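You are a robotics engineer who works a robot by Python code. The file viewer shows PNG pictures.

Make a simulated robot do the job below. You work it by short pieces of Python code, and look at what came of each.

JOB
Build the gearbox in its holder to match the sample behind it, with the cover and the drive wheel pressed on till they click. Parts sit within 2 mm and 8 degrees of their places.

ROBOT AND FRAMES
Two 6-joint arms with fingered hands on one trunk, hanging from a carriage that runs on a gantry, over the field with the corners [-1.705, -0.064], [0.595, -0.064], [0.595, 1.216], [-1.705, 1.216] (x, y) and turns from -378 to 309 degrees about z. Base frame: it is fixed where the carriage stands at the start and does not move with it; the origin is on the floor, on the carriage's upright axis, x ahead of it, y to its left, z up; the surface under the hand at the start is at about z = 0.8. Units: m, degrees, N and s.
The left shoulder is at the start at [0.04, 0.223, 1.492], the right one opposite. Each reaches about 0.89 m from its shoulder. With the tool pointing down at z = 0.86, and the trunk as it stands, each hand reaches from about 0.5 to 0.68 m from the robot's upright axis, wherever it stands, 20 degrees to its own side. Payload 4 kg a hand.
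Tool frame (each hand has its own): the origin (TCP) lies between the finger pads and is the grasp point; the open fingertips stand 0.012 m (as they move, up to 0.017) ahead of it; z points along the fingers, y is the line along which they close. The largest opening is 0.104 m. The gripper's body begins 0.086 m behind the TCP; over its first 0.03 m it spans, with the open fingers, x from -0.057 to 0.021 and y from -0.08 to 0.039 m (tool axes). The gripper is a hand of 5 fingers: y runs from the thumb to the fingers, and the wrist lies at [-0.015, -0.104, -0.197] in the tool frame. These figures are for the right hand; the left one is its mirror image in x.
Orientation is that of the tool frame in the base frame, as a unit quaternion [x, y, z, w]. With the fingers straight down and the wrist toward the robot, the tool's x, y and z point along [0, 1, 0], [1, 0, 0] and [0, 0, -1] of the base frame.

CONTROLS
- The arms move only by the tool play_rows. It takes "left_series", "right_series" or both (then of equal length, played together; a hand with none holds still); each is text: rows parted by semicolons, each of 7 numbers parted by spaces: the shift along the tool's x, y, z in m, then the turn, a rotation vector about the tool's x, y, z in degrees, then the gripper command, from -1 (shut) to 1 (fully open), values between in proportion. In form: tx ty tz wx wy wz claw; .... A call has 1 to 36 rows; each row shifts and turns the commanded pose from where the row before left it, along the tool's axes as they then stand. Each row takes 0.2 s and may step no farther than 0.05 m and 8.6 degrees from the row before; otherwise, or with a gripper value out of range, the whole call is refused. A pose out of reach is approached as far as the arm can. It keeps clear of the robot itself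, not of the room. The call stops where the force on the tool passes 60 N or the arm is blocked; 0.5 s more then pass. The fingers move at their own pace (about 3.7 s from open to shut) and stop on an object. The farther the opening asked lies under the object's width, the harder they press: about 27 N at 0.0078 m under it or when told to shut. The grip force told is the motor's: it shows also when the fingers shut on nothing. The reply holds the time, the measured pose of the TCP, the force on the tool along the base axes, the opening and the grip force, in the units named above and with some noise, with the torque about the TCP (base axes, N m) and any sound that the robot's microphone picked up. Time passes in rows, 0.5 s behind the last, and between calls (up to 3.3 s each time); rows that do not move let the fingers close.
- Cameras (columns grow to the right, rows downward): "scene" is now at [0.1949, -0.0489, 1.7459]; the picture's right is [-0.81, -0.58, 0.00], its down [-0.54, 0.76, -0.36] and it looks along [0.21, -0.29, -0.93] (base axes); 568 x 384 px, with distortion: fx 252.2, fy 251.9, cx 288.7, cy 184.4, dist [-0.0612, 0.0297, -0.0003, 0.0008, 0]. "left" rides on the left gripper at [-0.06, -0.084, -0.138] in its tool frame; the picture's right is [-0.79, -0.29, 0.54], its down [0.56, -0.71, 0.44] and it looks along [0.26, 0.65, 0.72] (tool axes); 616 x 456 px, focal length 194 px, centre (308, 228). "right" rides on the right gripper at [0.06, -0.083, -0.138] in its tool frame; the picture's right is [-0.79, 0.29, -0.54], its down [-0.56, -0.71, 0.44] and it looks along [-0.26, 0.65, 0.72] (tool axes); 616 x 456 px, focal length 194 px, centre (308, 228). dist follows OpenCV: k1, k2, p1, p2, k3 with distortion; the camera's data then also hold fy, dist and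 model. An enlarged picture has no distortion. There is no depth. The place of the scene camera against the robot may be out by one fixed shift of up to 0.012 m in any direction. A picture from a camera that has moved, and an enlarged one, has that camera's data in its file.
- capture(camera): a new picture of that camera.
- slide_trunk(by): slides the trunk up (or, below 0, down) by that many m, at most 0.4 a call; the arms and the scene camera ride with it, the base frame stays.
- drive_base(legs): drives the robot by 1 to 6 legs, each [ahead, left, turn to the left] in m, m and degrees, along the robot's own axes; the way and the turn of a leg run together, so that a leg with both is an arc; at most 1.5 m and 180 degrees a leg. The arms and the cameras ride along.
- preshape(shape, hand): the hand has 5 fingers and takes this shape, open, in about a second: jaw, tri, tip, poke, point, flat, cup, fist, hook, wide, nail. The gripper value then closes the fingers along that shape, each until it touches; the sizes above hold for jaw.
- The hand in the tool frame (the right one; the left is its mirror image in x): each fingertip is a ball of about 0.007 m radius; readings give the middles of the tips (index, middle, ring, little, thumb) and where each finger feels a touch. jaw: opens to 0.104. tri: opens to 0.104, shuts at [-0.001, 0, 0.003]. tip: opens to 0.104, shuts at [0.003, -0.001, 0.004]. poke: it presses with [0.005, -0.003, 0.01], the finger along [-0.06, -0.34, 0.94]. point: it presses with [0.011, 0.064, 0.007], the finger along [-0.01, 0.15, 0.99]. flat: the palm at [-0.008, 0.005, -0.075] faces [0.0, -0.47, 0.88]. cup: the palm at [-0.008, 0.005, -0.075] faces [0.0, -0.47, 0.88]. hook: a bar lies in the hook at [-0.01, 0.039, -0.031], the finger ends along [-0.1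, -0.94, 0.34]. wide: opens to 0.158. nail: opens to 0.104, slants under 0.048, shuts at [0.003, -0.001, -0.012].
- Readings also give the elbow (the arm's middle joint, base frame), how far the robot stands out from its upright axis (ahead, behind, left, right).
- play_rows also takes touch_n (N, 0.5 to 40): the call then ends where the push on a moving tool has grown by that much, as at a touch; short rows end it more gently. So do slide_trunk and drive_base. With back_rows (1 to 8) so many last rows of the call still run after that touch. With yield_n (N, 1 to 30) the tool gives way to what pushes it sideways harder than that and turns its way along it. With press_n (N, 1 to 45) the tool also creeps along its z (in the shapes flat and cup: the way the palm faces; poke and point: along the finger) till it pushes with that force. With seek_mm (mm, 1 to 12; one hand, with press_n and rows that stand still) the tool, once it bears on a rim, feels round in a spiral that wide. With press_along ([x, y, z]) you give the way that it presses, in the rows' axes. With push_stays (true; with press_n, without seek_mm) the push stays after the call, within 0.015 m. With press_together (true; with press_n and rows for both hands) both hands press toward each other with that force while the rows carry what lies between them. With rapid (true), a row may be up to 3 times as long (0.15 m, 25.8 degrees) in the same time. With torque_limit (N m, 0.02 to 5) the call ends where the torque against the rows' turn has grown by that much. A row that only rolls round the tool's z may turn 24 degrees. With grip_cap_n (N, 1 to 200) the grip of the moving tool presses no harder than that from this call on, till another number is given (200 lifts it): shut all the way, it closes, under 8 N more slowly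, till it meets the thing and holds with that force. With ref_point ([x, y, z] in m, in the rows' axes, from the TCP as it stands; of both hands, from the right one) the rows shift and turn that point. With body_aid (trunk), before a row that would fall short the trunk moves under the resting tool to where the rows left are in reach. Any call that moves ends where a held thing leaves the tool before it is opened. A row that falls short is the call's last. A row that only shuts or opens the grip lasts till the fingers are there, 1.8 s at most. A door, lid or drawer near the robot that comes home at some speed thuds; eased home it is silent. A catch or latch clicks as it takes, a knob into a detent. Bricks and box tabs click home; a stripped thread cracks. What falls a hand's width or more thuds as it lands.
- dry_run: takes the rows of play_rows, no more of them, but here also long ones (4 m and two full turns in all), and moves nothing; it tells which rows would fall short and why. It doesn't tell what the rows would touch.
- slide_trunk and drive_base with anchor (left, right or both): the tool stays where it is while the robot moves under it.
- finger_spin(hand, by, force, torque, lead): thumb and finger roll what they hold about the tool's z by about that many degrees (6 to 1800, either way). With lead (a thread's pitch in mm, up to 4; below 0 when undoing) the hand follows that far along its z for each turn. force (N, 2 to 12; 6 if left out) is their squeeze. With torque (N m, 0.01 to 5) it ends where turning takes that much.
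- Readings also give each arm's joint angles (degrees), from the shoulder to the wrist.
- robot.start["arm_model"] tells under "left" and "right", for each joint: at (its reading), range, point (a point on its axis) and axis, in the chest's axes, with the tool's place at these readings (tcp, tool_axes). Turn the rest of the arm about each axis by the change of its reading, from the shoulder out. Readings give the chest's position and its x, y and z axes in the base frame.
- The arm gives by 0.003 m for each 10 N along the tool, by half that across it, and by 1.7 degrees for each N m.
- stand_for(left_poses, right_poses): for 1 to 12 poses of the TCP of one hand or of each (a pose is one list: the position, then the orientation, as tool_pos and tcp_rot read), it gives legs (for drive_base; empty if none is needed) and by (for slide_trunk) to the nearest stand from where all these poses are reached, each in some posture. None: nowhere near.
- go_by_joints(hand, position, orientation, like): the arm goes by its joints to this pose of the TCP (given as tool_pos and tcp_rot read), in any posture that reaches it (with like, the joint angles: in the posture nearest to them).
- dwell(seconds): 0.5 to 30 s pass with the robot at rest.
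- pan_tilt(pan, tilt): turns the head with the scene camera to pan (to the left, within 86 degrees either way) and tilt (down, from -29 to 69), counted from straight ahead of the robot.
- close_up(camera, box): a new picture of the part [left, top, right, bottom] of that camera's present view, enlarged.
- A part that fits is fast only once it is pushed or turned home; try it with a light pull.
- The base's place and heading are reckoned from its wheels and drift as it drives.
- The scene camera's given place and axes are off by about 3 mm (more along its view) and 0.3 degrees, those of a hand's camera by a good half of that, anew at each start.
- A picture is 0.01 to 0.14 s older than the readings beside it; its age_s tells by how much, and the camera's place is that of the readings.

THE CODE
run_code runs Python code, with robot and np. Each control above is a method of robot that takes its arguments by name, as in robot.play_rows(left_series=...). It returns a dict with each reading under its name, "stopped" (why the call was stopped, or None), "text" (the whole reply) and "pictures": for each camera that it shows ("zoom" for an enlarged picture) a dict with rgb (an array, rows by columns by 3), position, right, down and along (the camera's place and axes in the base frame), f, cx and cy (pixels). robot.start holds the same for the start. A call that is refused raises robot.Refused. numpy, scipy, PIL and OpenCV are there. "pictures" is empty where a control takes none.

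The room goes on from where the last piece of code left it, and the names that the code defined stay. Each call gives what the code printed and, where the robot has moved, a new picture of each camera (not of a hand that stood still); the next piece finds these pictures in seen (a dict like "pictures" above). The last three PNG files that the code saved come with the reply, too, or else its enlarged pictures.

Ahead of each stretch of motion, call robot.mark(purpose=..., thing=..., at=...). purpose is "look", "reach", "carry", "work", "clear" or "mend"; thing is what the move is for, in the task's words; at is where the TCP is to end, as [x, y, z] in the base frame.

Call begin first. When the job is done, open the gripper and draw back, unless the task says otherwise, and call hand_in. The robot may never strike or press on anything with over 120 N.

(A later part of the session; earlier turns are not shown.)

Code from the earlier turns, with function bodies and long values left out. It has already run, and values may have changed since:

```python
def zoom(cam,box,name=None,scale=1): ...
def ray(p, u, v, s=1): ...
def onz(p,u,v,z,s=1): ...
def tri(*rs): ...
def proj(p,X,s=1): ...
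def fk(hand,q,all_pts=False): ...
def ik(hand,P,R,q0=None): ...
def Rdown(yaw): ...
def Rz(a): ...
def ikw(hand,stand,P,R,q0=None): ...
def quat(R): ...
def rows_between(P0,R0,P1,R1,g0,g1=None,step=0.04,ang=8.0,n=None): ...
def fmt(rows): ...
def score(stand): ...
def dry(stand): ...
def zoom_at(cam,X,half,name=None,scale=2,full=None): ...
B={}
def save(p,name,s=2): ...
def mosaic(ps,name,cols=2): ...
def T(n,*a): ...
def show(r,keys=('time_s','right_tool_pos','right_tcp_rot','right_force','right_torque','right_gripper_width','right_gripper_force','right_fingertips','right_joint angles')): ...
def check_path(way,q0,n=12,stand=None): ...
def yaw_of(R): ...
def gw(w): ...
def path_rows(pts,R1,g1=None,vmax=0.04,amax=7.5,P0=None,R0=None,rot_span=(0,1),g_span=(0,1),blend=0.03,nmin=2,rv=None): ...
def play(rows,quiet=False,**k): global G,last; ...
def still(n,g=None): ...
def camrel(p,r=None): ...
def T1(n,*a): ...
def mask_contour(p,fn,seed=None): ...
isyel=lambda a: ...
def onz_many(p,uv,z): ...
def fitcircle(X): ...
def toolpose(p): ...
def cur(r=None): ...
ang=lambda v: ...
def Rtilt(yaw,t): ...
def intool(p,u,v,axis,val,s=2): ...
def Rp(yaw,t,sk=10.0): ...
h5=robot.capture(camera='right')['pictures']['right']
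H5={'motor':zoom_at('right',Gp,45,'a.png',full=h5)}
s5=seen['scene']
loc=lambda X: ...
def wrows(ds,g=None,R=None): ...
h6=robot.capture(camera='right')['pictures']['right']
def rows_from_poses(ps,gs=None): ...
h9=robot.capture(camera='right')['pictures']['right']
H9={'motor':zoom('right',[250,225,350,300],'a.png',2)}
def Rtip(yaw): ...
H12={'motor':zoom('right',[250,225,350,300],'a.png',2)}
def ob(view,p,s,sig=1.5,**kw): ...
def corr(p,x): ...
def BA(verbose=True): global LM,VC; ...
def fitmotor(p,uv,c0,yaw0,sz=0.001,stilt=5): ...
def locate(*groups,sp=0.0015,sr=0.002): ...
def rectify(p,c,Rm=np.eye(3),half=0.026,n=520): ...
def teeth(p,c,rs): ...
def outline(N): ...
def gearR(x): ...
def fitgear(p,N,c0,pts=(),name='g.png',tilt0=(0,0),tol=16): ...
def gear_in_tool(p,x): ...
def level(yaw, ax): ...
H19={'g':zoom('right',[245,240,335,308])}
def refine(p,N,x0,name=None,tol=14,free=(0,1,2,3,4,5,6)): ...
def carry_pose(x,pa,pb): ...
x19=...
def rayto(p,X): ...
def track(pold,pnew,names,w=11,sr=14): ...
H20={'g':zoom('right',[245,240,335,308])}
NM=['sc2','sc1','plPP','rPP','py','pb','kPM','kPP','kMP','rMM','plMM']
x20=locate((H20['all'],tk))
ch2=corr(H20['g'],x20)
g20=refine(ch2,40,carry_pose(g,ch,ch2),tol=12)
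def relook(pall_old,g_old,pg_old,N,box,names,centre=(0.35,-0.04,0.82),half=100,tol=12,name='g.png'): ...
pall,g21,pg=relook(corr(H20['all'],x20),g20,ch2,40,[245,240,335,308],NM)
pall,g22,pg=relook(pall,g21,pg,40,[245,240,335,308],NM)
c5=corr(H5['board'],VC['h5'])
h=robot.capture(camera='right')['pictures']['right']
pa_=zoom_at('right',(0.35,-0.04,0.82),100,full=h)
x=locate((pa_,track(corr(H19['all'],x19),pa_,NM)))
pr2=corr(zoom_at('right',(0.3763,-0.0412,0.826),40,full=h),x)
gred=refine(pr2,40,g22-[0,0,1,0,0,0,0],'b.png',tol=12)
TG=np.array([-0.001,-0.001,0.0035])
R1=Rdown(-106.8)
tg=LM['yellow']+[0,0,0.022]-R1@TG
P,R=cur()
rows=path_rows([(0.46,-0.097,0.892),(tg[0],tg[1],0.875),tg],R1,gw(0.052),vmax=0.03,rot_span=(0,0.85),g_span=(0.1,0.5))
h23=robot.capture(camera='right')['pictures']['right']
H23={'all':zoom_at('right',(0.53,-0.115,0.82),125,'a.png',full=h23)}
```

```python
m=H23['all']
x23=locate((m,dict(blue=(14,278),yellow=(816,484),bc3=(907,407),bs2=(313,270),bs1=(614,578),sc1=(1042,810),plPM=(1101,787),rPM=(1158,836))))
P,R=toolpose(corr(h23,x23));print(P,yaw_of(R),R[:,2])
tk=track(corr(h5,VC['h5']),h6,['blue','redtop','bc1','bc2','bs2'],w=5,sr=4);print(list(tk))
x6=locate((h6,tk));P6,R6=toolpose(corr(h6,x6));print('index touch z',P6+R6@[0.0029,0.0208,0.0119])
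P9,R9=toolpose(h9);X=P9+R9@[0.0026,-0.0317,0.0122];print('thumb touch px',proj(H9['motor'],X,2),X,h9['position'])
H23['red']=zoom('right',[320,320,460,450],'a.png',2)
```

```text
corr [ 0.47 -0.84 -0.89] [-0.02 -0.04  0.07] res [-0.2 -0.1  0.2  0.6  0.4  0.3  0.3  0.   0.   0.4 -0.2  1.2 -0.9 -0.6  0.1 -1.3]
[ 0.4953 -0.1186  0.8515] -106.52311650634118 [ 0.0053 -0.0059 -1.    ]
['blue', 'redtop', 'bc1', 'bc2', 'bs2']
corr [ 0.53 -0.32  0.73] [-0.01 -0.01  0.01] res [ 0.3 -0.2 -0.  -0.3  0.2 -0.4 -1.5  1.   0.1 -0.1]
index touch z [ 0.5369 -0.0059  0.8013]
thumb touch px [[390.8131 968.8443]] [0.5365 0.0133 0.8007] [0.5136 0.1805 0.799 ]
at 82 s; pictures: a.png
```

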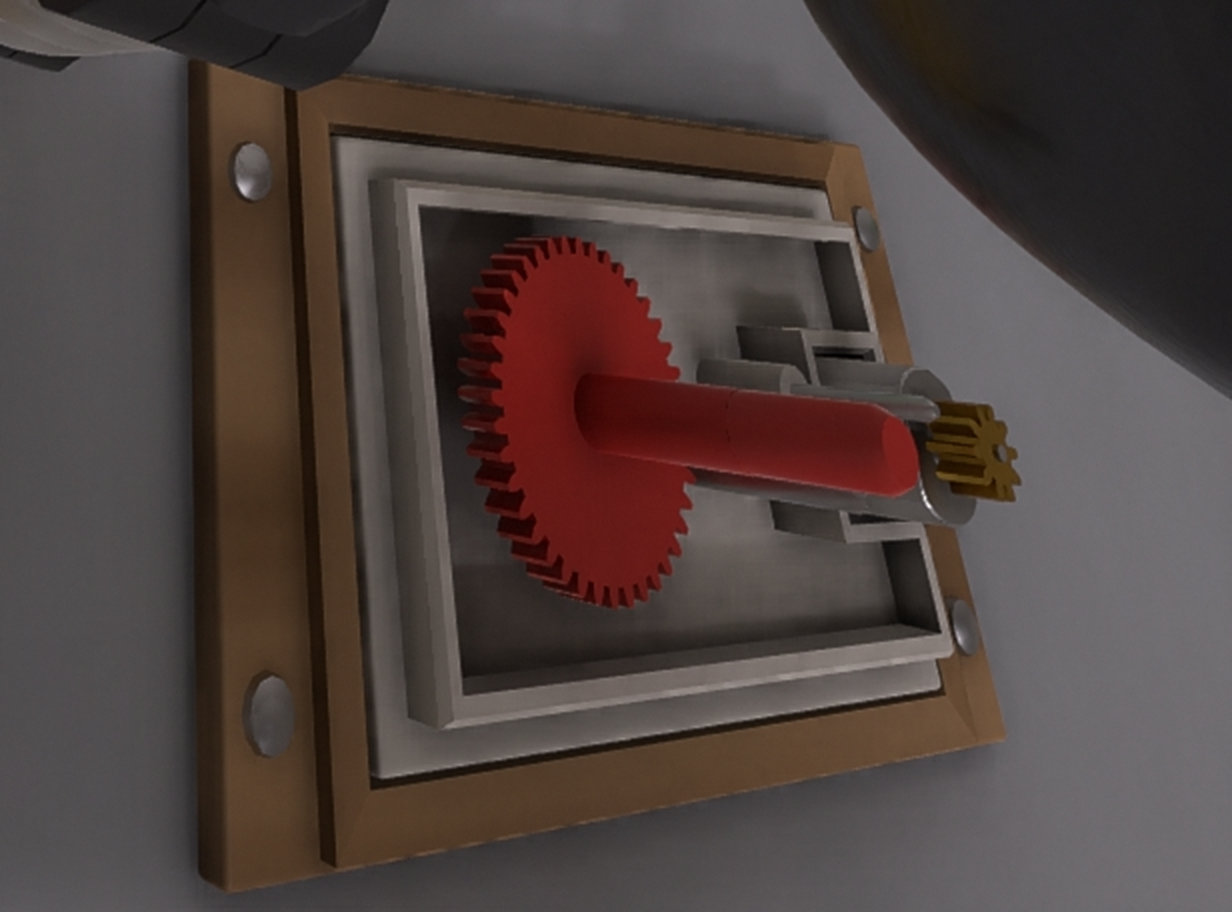

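```python
TG=np.array([-0.0008,0.0,0.003])
R1=Rdown(-113);tg=np.array([*LM['yellow'][:2],0.8220])-R1@TG
robot.mark(purpose='reach',thing='yellow gear',at=list(tg))
r=play(path_rows([(tg[0],tg[1],0.84),tg],R1,gw(0.046),P0=P,R0=R,vmax=0.009,rot_span=(0,0.6)),quiet=True)
h24=robot.capture(camera='right')['pictures']['right']
H24={'all':zoom_at('right',(0.515,-0.11,0.82),140,'a.png',full=h24)}
tk=track(corr(m,x23),H24['all'],['blue','yellow','bs2','bs1','sc1','plPM','rPM']);print(list(tk))
x24=locate((H24['all'],tk));P,R=toolpose(corr(h24,x24));print(yaw_of(R),R[:,2],'gear mid in tool',R.T@(LM['yellow']-[0,0,0.003]-P))
H24['g']=zoom('right',[252,232,342,300])
gy0=refine(corr(H24['g'],x24),36,np.r_[LM['yellow']*1e3,0,0,0,1],'g.png')
```

```text
['yellow', 'bs2', 'sc1', 'plPM', 'rPM']
corr [ 0.51 -1.1   0.64] [-0.01  0.01  0.03] res [-0.1 -0.  -0.2  0.1  0.3 -0.1  0.1 -0.1  0.  -0.1]
-113.18561070261705 [-0.0069 -0.0005 -1.    ] gear mid in tool [-0.0004 -0.0007  0.0031]
gear [ 492.36 -117.73  825.49    0.14   -0.43    0.21    1.44] score 0.34
at 84 s; pictures: scene, right, a.png, g.png
```

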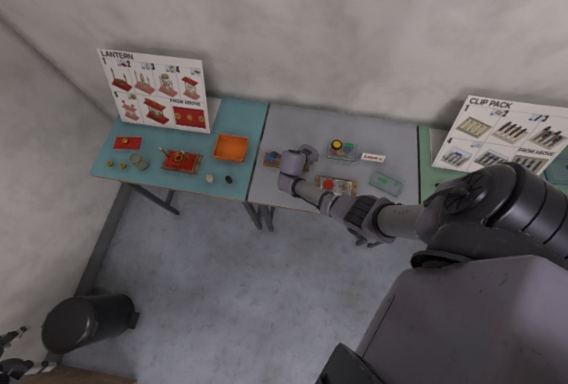

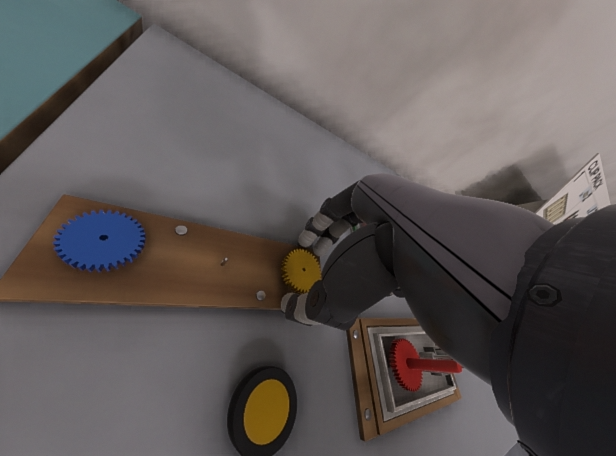

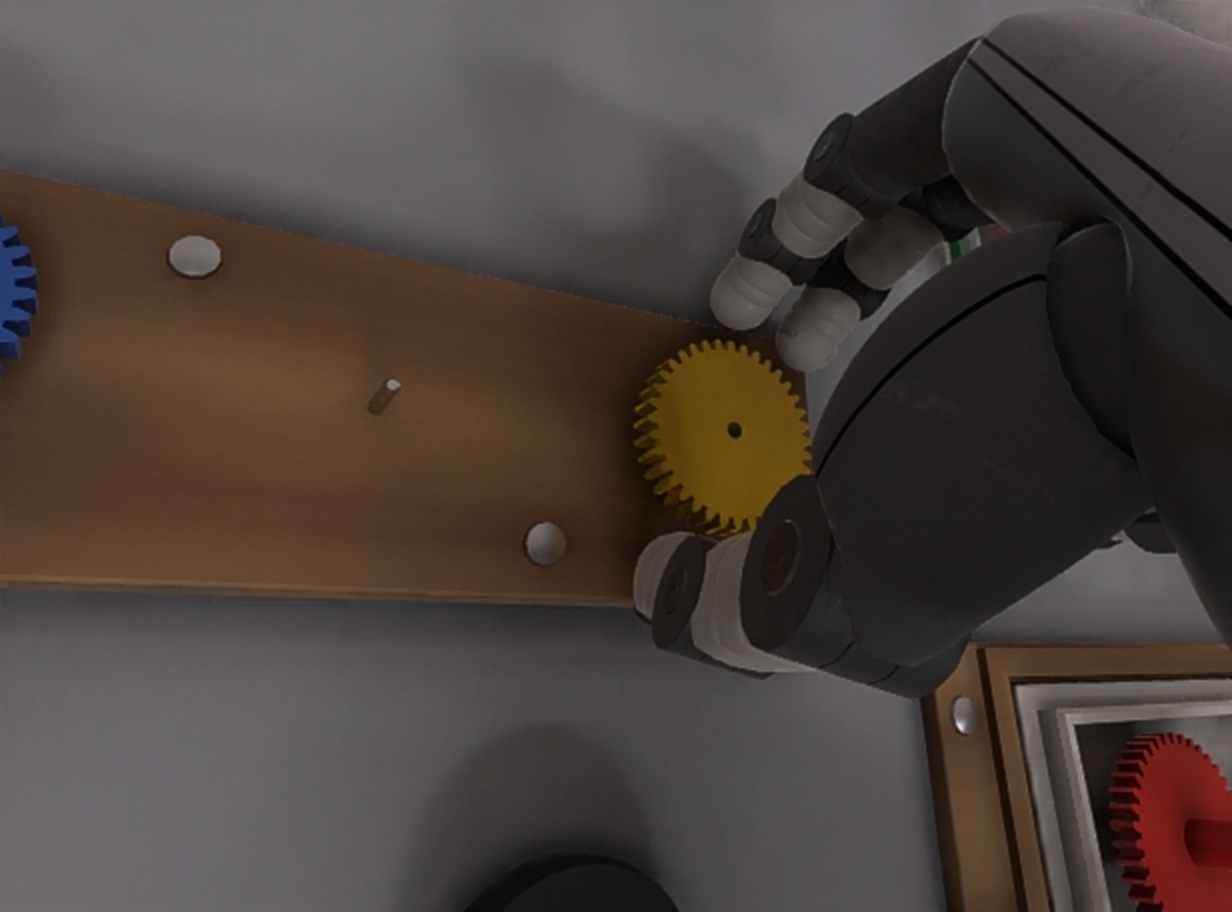

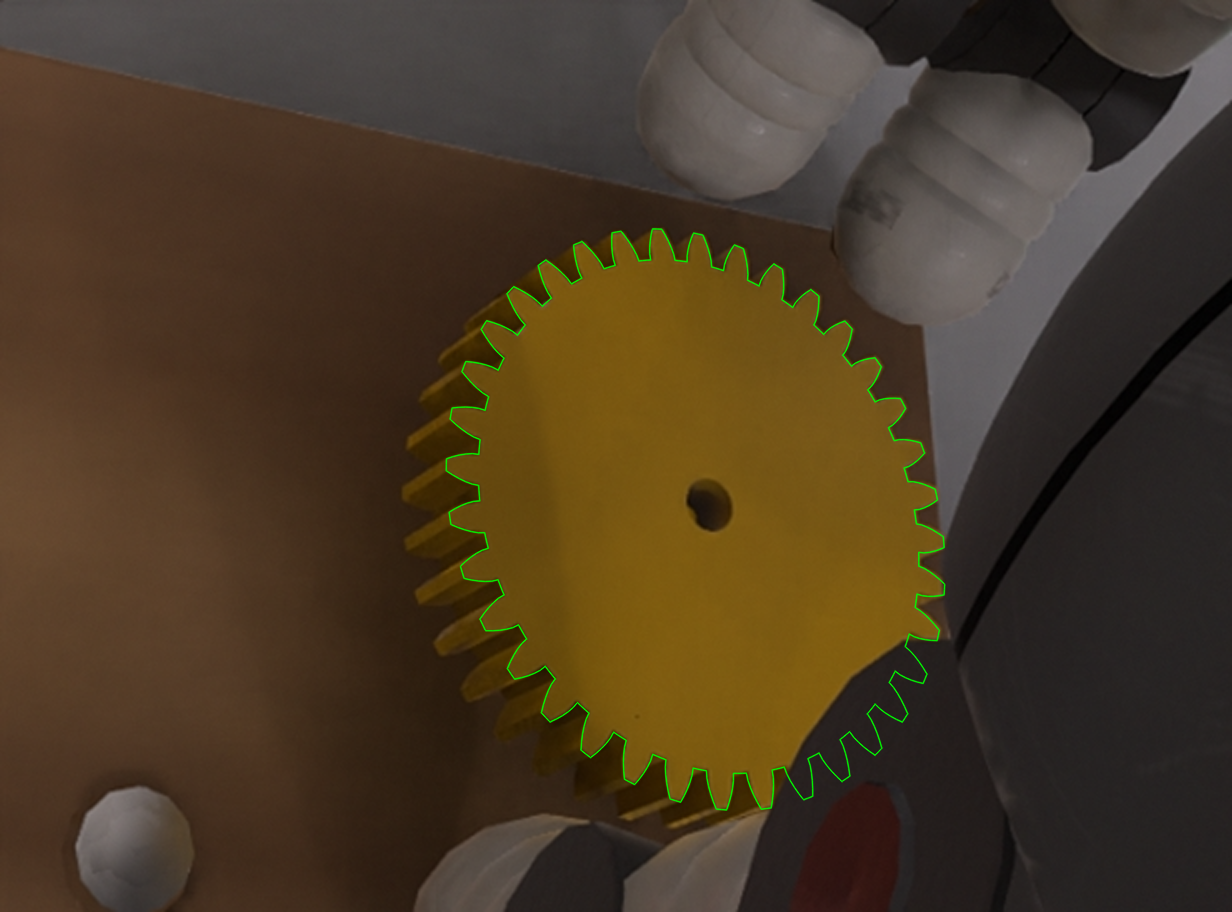

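```python
robot.mark(purpose='carry',thing='yellow gear',at=list(P+[0,0,0.006]))
r=play(still(4,-1)+wrows([[0,0,0.001],[0,0,0.002],[0,0,0.003]],-1),grip_cap_n=4)
pall,gy1,pg=relook(corr(H24['all'],x24),gy0,corr(H24['g'],x24),36,[252,232,342,300],['bs2','bs1','sc1','plPM','rPM'],(0.515,-0.11,0.82),140,tol=16)
print(gear_in_tool(pg,gy1))
```

```text
time_s: 86.3
right_tool_pos: [0.4908, -0.1198, 0.8318]
right_tcp_rot: [0.98, -0.2, -0.002, 0.0]
right_force: [0.1, 0.0, -0.4]
right_torque: [0.01, 0.0, 0.0]
right_gripper_width: 0.0288
right_gripper_force: 3.9
right_fingertips: [[0.0069, 0.0196, 0.0031], [-0.0093, 0.0196, 0.0039], [-0.0265, -0.0055, -0.0607], [-0.041, -0.0095, -0.0676], [0.0005, -0.0237, 0.0029]]
right_touch: [[0.005, 0.0155, 0.004], [-0.0069, 0.0149, 0.0041], -, -, [0.0004, -0.0184, 0.0034]]
right_joint angles: [8.1, 7.8, 0.0, 54.3, -33.1, -64.2, 101.4]
right joints allow a turn about the tool's z of: [50.0, -150.0]
chest position: [0.3167, 0.4643, 1.4923]
corr [0.46 0.18 0.45] [0.01 0.01 0.01] res [-0.1  0.1 -0.2 -0.1 -0.   0.   0.   0.1  0.2 -0.1]
if fixed in hand [ 492.44 -117.85  831.43    0.1    -0.63    0.27    1.44]
gear [ 492.31 -117.36  831.43    0.11    0.      0.83    0.99] score 0.28
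(array([-0.51, -1.19, -0.02]), array([-0.002,  0.004, -1.   ]))
at 86 s; pictures: scene, right, g.png
```

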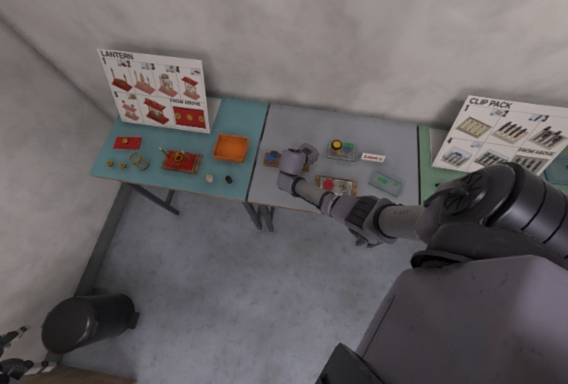

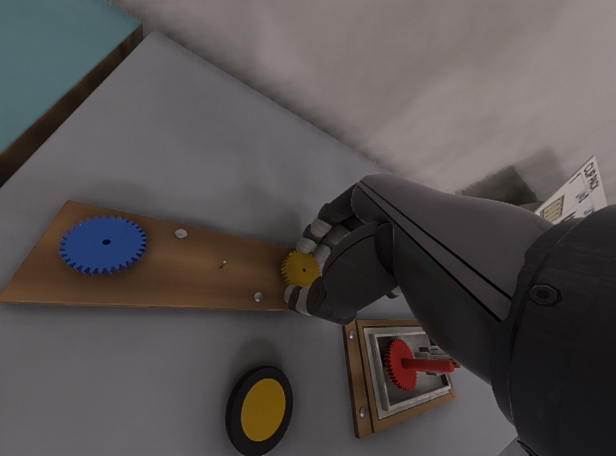

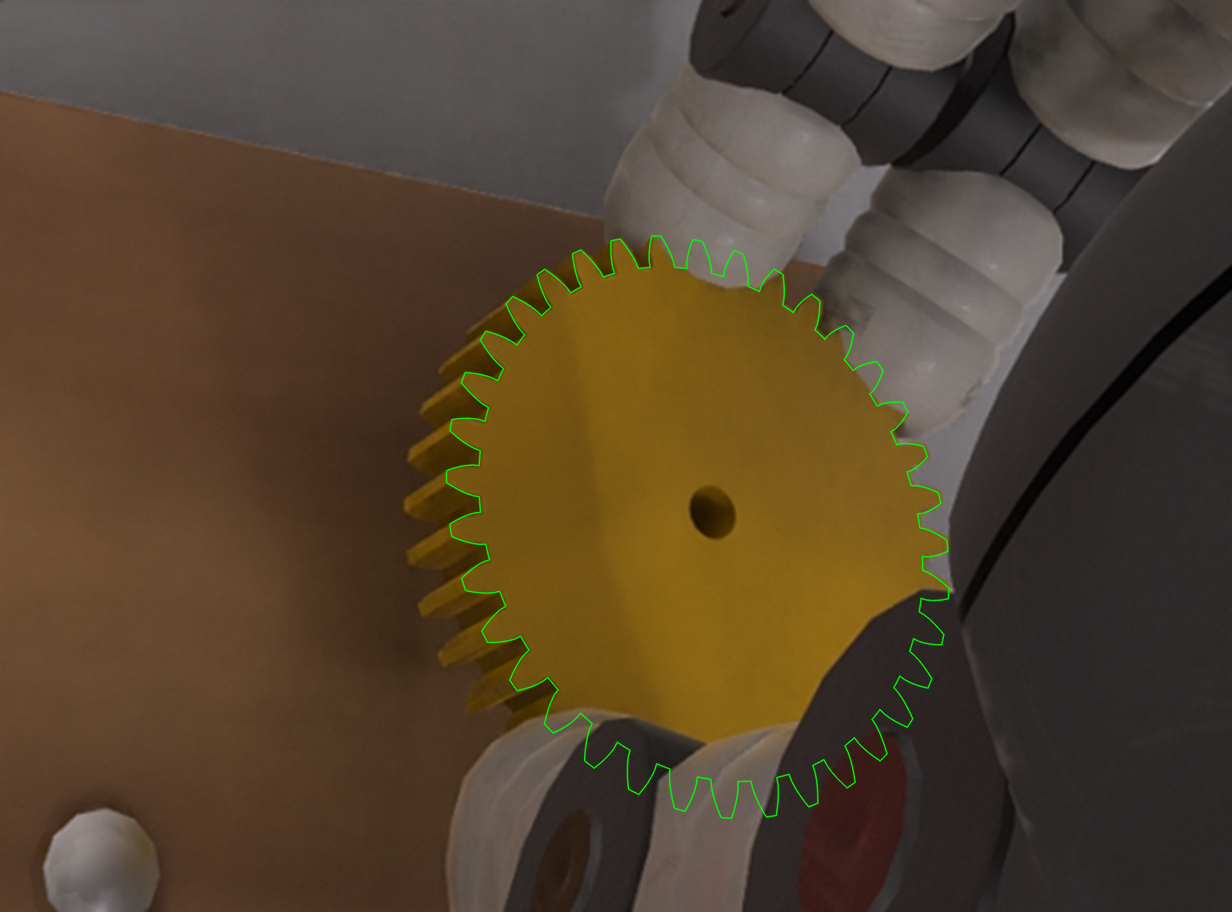

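```python
P,R=toolpose(pg);R1=Rdown(-104)
tg=LM['py']+[-0.0005,0,0.0055]-R1@np.array([-0.0006,-0.0011,0.0152])
robot.mark(purpose='carry',thing='yellow gear',at=list(tg))
rows=wrows([[0,0,0.003],[0,0,0.005],[0,0,0.007]])+path_rows([(P[0],P[1],0.895),(tg[0],tg[1],0.897),tg],R1,P0=P+[0,0,0.015],R0=R,vmax=0.02,blend=0.02,rot_span=(0.15,0.8))
r=play(rows)
h25=robot.capture(camera='right')['pictures']['right'];print(toolpose(h25)[0],tg)
H25={'g':zoom('right',[252,232,342,300],'b.png',2)}
H25['all']=zoom_at('right',(0.35,-0.04,0.82),100,'a.png',full=h25)
B['hand25']=zoom_at('scene',(0.36,-0.04,0.835),18,'c.png',full=s5)
```

```text
time_s: 90.2
right_tool_pos: [0.3503, -0.0344, 0.8688]
right_tcp_rot: [0.993, -0.121, -0.003, -0.003]
right_force: [-0.4, -0.3, -0.5]
right_torque: [0.03, 0.03, -0.03]
right_gripper_width: 0.0288
right_gripper_force: 3.3
right_fingertips: [[0.0069, 0.0196, 0.0031], [-0.0093, 0.0196, 0.0039], [-0.0276, -0.0045, -0.0617], [-0.043, -0.0085, -0.0675], [0.0005, -0.0237, 0.0029]]
right_touch: [[0.0051, 0.0144, 0.0042], [-0.0068, 0.0156, 0.0046], -, -, [-0.0012, -0.0185, 0.0036]]
right_joint angles: [-25.6, 10.7, 0.0, 93.5, -29.6, -66.0, 94.9]
right joints allow a turn about the tool's z of: [90.0, -240.0]
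chest position: [0.3167, 0.4643, 1.4923]
[ 0.3495 -0.0325  0.8694] [ 0.3515 -0.0342  0.8703]
at 90 s; pictures: scene, right, b.png, a.png, c.png
```

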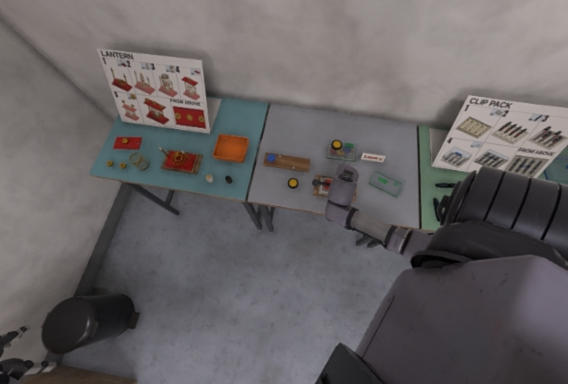

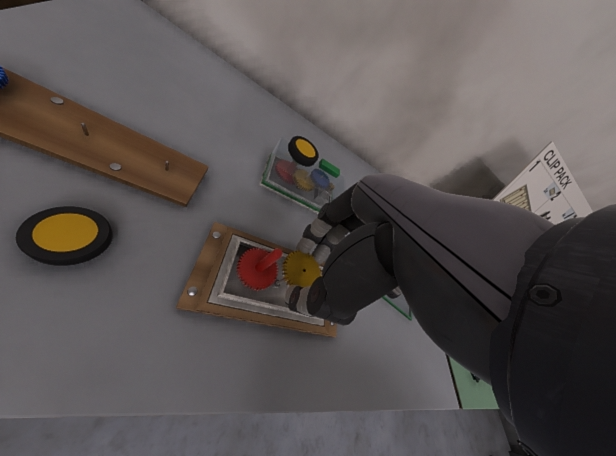

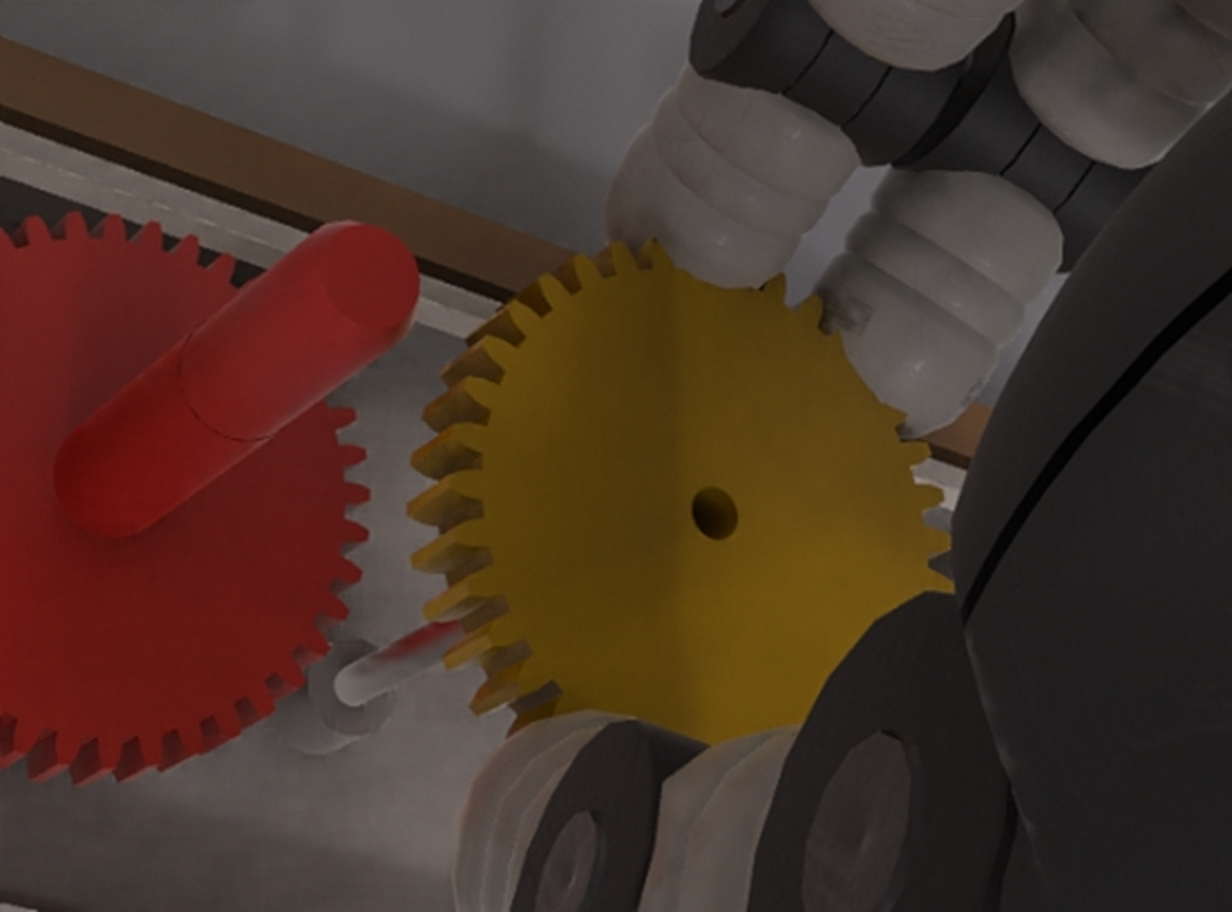

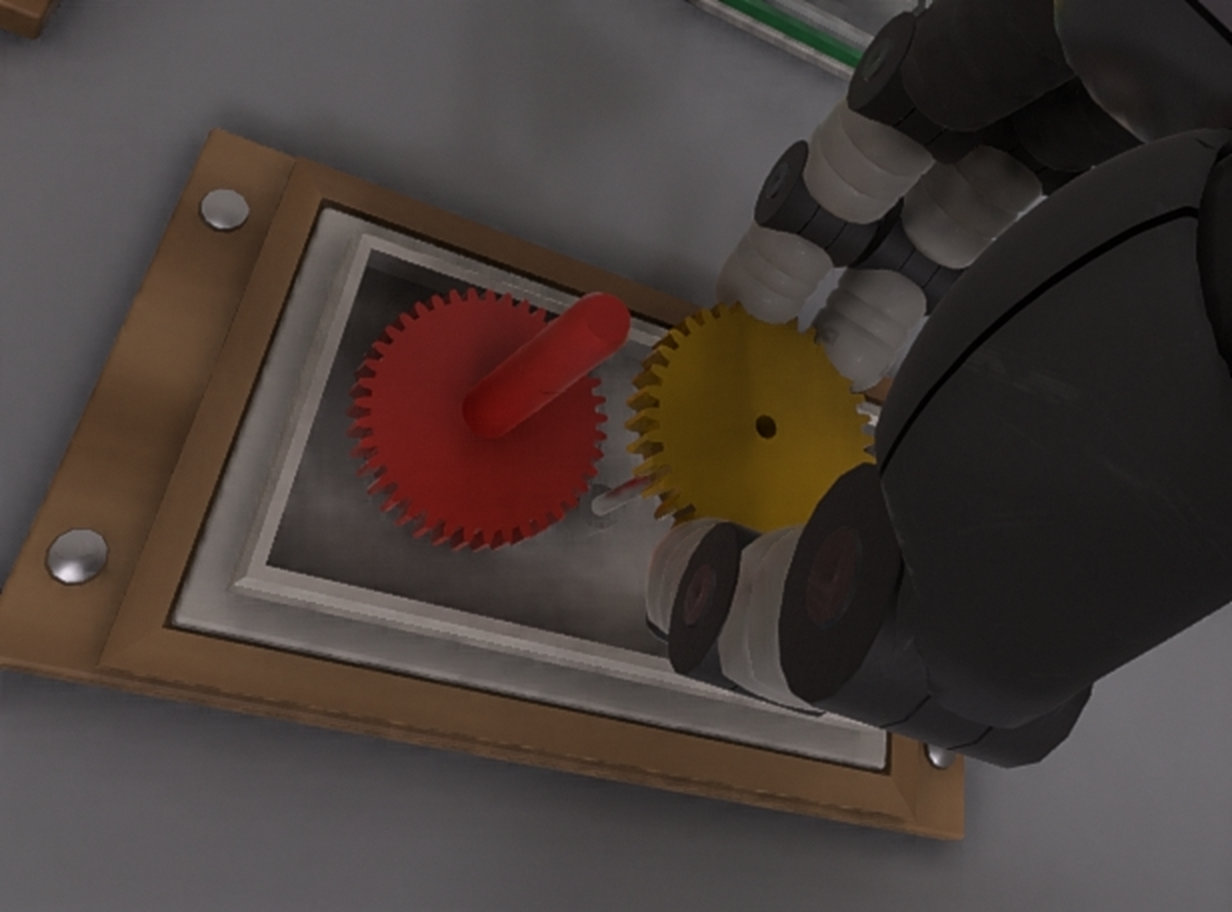

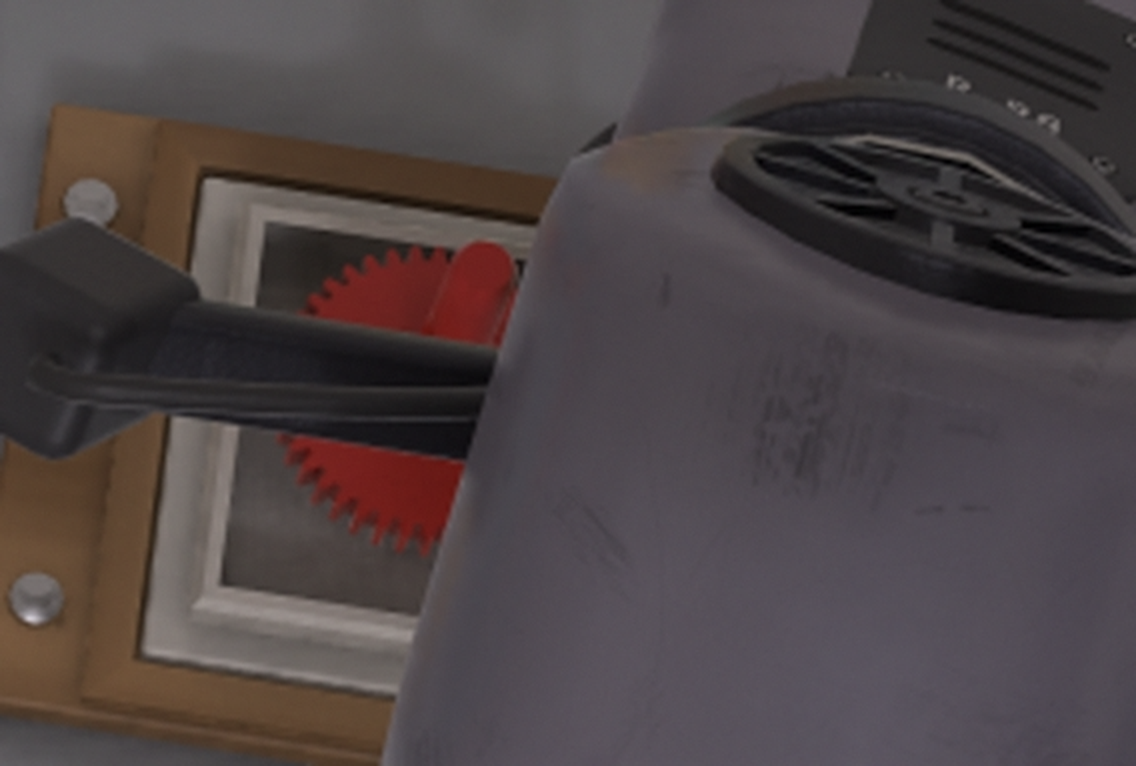

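```python
m=H25['all'];LM['byel']=np.array([0.3517,-0.033,0.8195])
H25['board']=zoom('right',[40,80,220,214]);H25['sample']=zoom('right',[250,125,360,206])
tkb=track(corr(H12['board'],VC['h12']),H25['board'],['bc3','bc4','bs1']);tks=track(corr(H12['sample'],VC['h12']),H25['sample'],['s_rPP','s_rPM','s_py','s_pb']);print(list(tkb),list(tks))
x25=locate((m,dict(sc1=(224,208),sc2=(78,555),plPM=(326,207),plPP=(173,622),plMP=(885,770),rPM=(371,251),rPP=(267,565))),(H25['g'],dict(byel=(351,687))),(H25['board'],tkb),(H25['sample'],tks))
pg2=corr(H25['g'],x25);g0=carry_pose(gy1,pg,pg2);print(g0)
gy2=refine(pg2,36,g0,'g.png',tol=18)
print('hole at carried height',onz(pg2,715.5,513.5,g0[2]*1e-3-0.0002,2))
print('mouth',gy2[:3]*1e-3-0.015*gearR(gy2)[:,2],'pin',LM['py'])
gr=refine(corr(m,x25),40,gred,tol=12)
print('red top',onz(pg2,372,275,0.8697,2))
pall=corr(m,x25);pg=pg2
```

```text
['bc3', 'bc4', 'bs1'] ['s_rPP', 's_rPM', 's_py', 's_pb']
corr [ 0.57 -2.06  0.61] [ 0.04 -0.09  0.06] res [-0.7  0.4 -1.4  0.9 -0.5 -0.3 -0.2  0.4 -0.3 -0.4  0.9 -2.1 -0.1 -0.7  1.  -0.   0.4  0.3 -0.   0.7 -0.5  0.1 -0.7 -0.4  0.3 -1.2 -1.2 20.5  0.6  0. ]
[350.1897 -33.3071 869.8787   0.6704   0.0312  10.0372   0.9854]
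gear [349.9  -33.43 869.67   0.49   0.41  10.61   0.46] score 0.27
hole at carried height [ 0.3497 -0.0334  0.8697]
mouth [ 0.3498 -0.0333  0.8547] pin [ 0.3517 -0.033   0.8496]
gear [376.34 -40.87 825.87   0.44   0.05   4.45   1.52] score 0.28
red top [ 0.3761 -0.0412  0.8697]
at 90 s; pictures: g.png
```

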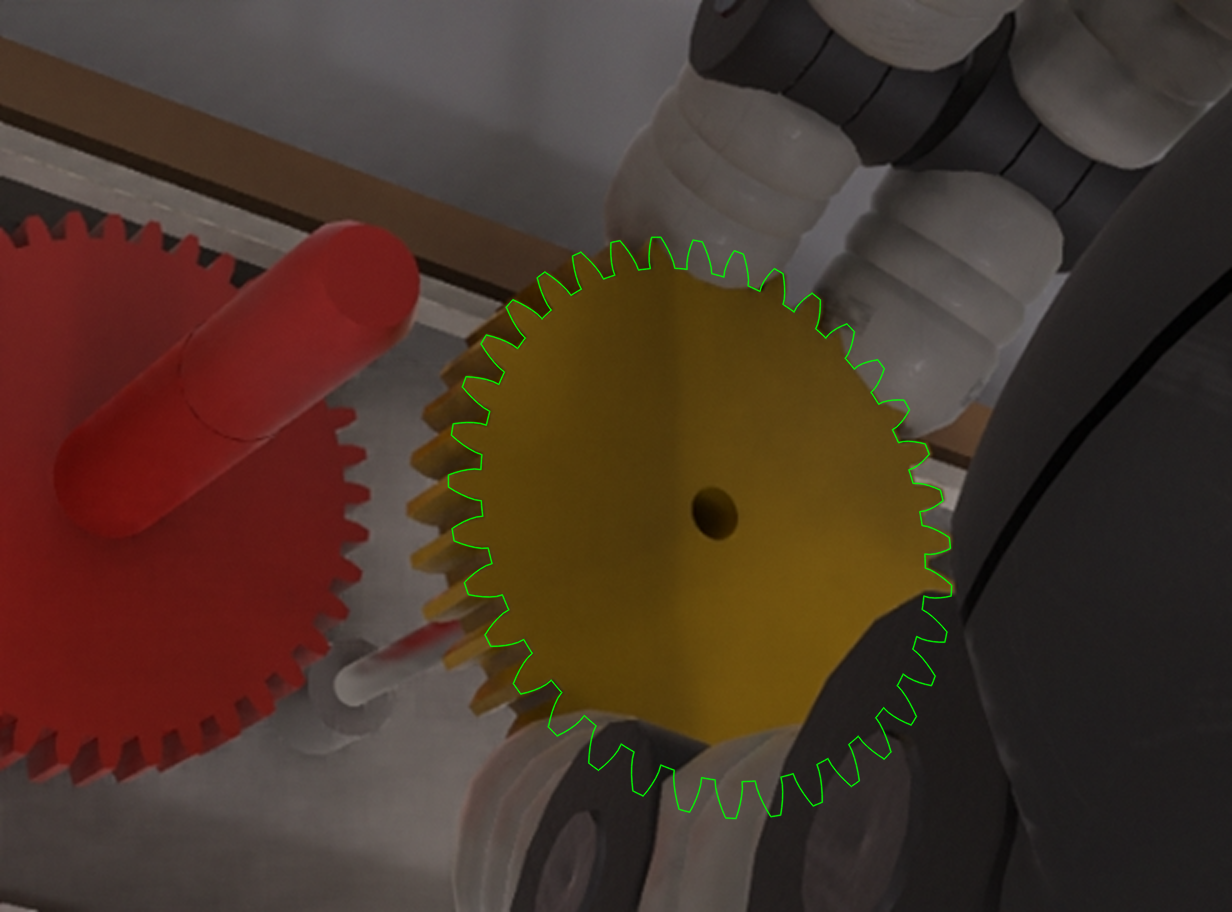

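```python
REF=[(pall,['sc1','sc2','plPM','plPP','plMP','rPM','rPP'],(0.36,-0.04,0.82),110),(corr(H25['board'],x25),['bc3','bc4','bs1'],(0.50,-0.11,0.81),90),(corr(H25['sample'],x25),['s_rPP','s_rPM','s_pb'],(0.35,-0.2,0.825),55)]
def relook2(g_old,pg_old,N,box=[252,232,342,300],tol=18,name='g.png'):
    global hlast
    h=robot.capture(camera='right')['pictures']['right'];gs=[]
    for po,names,c,half in REF:
        pn=zoom_at('right',c,half,full=h);gs.append((pn,track(po,pn,names)))
    x=locate(*gs);pg=corr(zoom('right',box),x);hlast=corr(h,x);hlast['x']=x
    g0=carry_pose(g_old,pg_old,pg);print('if fixed in hand',g0.round(2))
    return refine(pg,N,g0,name,tol=tol),pg
robot.mark(purpose='carry',thing='yellow gear',at=[0.352,-0.034,0.835])
r=play(wrows([[0.002,0.0003,-0.001],[0,0,-0.0015],[0,0,-0.001]]),quiet=True)
gy3,pg=relook2(gy2,pg,36)
```

```text
corr [ 0.59 -0.58  0.17] [-0.    0.01  0.07] res [ 0.1  0.   0.1  0.1  0.  -0.  -0.2  0.1  0.   0.1  0.1 -0.   0.   0.1  0.2 -0.   0.1 -0.1  0.4 -0.1 -0.2  0.1 -0.5  0.   0.2 -0.3]
if fixed in hand [352.92 -34.09 866.55   0.41   0.44  10.58   0.46]
gear [352.84 -34.12 866.45   0.37   0.35  10.63   0.53] score 0.28
at 91 s; pictures: scene, right, g.png
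```

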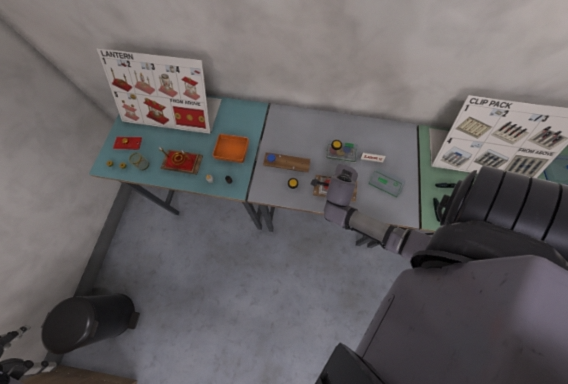

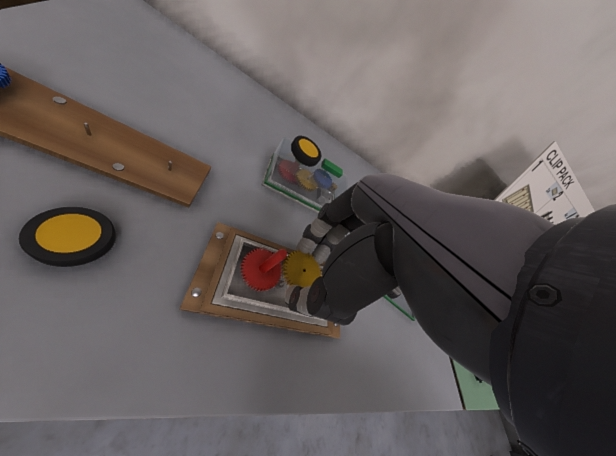

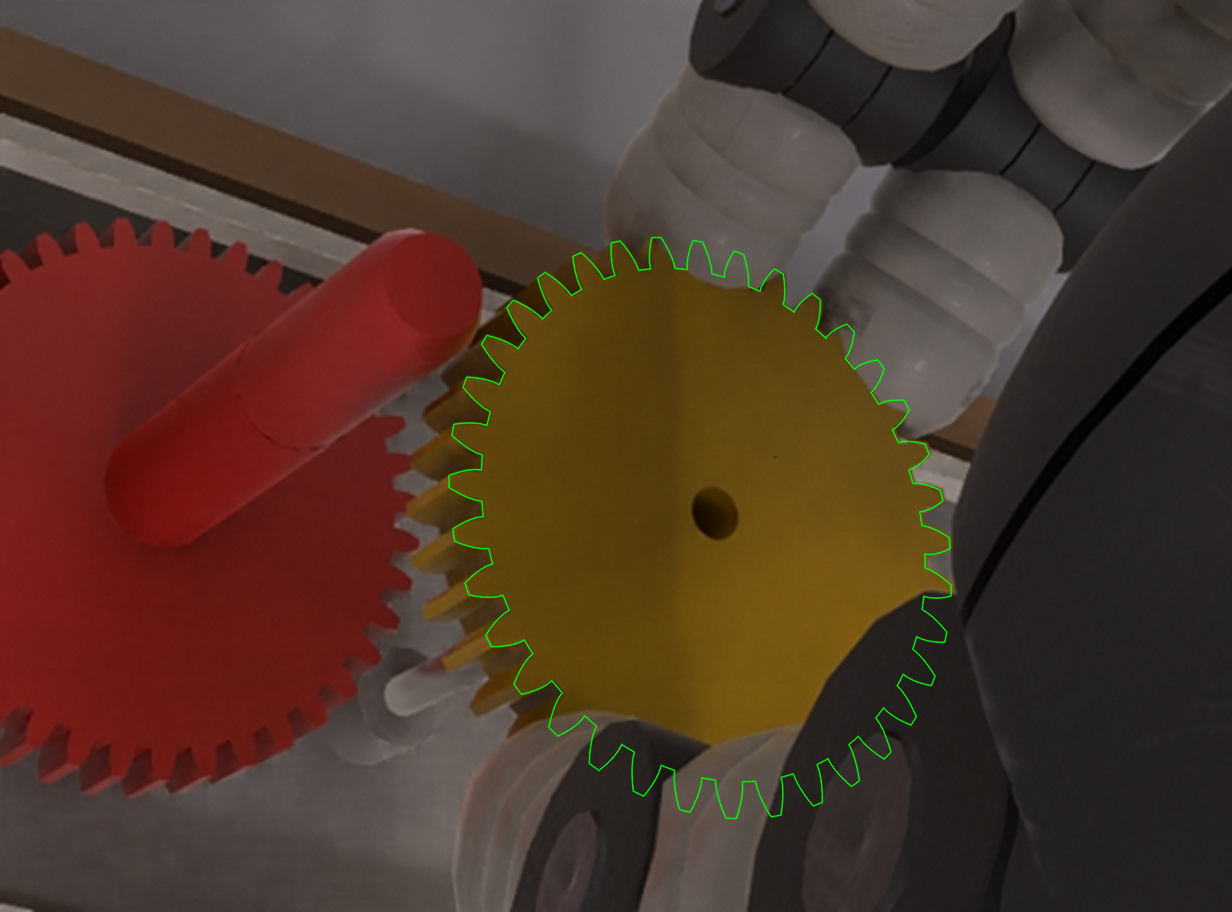

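```python
r=play(wrows([[-0.0007,0.00075,-0.0004]]),quiet=True)
gy4,pg=relook2(gy3,pg,36)
e=gy4[:3]*1e-3-0.015*gearR(gy4)[:,2]-LM['py']-[0.0001,0,0];print('err',e*1e3)
if np.linalg.norm(e[:2])<0.0007:
    r=play(wrows([[-e[0]/2,-e[1]/2,-0.0008]]+[[0,0,-0.0008]]*5),touch_n=1.8)
    gy4,pg=relook2(gy4,pg,36)
```

```text
corr [ 0.28 -2.35 -0.19] [ 0.01 -0.02  0.08] res [ 0.   0.   0.1  0.   0.1  0.1  0.   0.1  0.1 -0.1 -0.  -0.2  0.3  0.2  0.1 -0.3 -0.  -0.2  0.2 -0.2 -0.1 -0.1 -0.4  0.2  0.  -0.1]
if fixed in hand [352.9  -32.91 866.42   0.35   0.36  10.61   0.53]
gear [352.95 -32.89 866.51   0.34   0.43  10.59   0.54] score 0.29
err [1.0458 0.1889 1.9493]
at 91 s; pictures: scene, g.png
```

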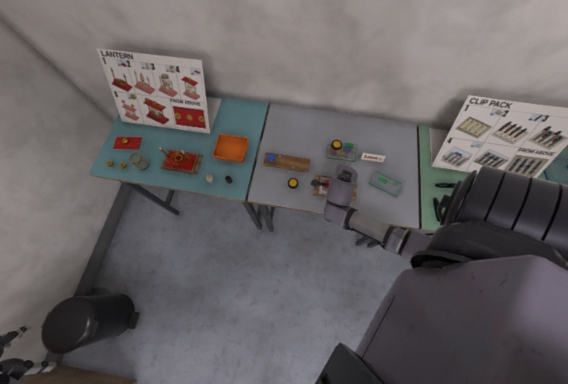

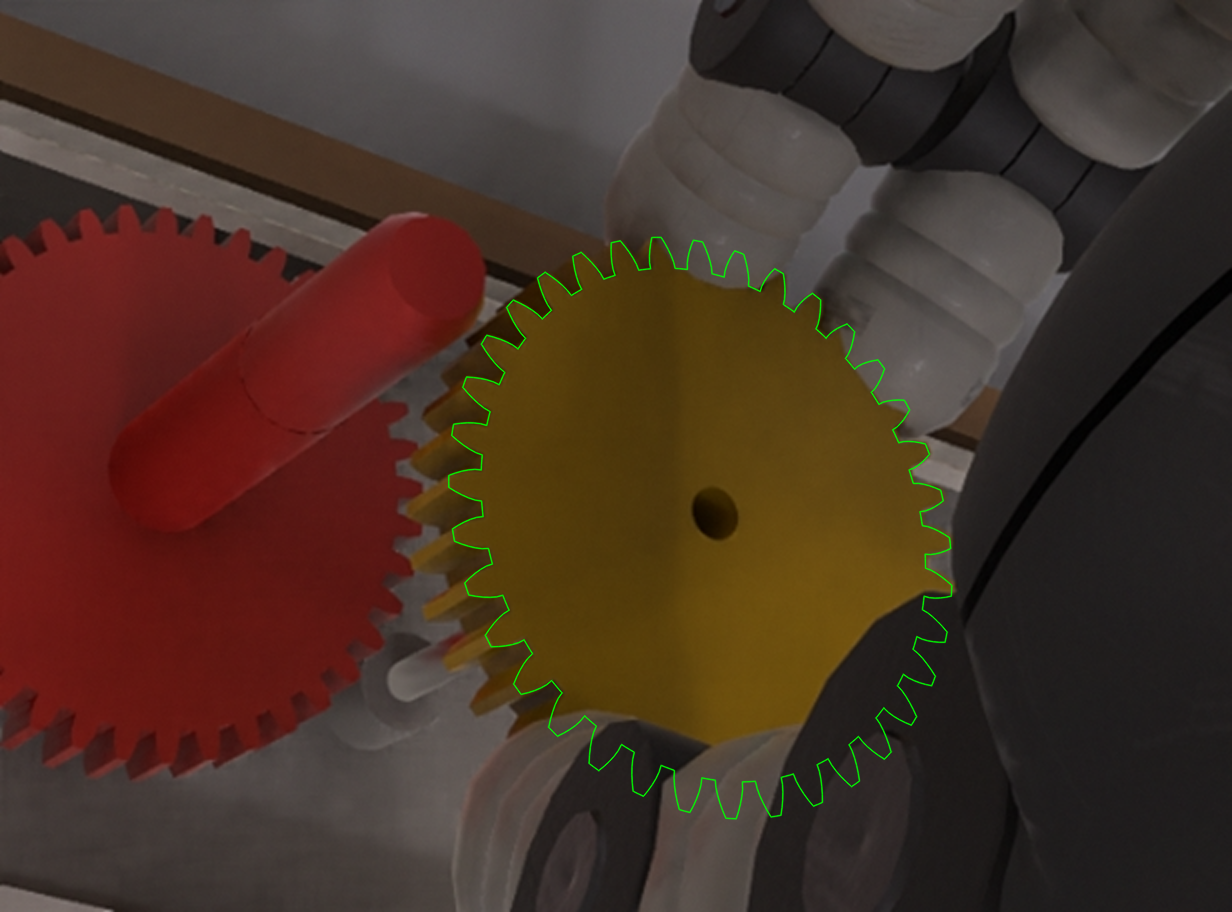

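```python
r=play(wrows([[-0.0007,-0.0002,-0.0008]]),quiet=True)
gy4,pg=relook2(gy4,pg,36)
e=gy4[:3]*1e-3-0.015*gearR(gy4)[:,2]-LM['py']-[0.0001,0,0];print('err',e*1e3)
if np.linalg.norm(e[:2])<0.0008:
    r=play(wrows([[-e[0]/2,-e[1]/2,-0.0008]]+[[0,0,-0.0008]]*4),touch_n=1.8)
    gy4,pg=relook2(gy4,pg,36)
```

```text
corr [-1.12 -1.09 -0.81] [0.04 0.02 0.07] res [ 0.1 -0.1 -0.1  0.1  0.1 -0.   0.   0.1  0.1  0.1  0.4 -0.1  0.1  0.1  0.   0.4 -0.1 -0.3  0.2 -0.2  0.1  0.1 -0.3  0.1 -0.3 -0.2]
if fixed in hand [351.81 -32.94 865.21   0.32   0.44  10.58   0.54]
gear [351.83 -32.92 865.23   0.4    0.41  10.57   0.57] score 0.28
err [-0.0703  0.1723  0.6707]
time_s: 93.0
right_tool_pos: [0.3499, -0.0352, 0.8613]
right_tcp_rot: [0.992, -0.122, -0.003, -0.002]
right_force: [0.6, 0.5, 0.0]
right_torque: [0.01, -0.01, 0.0]
right_gripper_width: 0.0288
right_gripper_force: 3.7
right_fingertips: [[0.0069, 0.0196, 0.0031], [-0.0093, 0.0196, 0.0039], [-0.0276, -0.0045, -0.0617], [-0.043, -0.0085, -0.0675], [0.0005, -0.0237, 0.0029]]
right_touch: [[0.0051, 0.0146, 0.0042], [-0.0066, 0.0157, 0.0037], -, -, [-0.0006, -0.0178, 0.0026]]
right_joint angles: [-24.9, 10.3, 0.0, 91.5, -30.3, -64.9, 95.5]
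right joints allow a turn about the tool's z of: [90.0, -240.0]
chest position: [0.3167, 0.4643, 1.4923]
corr [ 0.24 -1.9   0.56] [-0.05  0.01  0.03] res [ 0.   0.   0.   0.1  0.1  0.1 -0.   0.   0.   0.1 -0.1 -0.2  0.1  0.3  0.1 -0.1  0.  -0.1  0.7 -0.1 -0.4 -0.2 -0.3 -0.   0.3 -0. ]
if fixed in hand [351.66 -33.24 862.36   0.41   0.39  10.59   0.57]
gear [351.58 -33.28 862.22   0.38   0.31  10.55   0.52] score 0.27
at 93 s; pictures: scene, right, g.png
```

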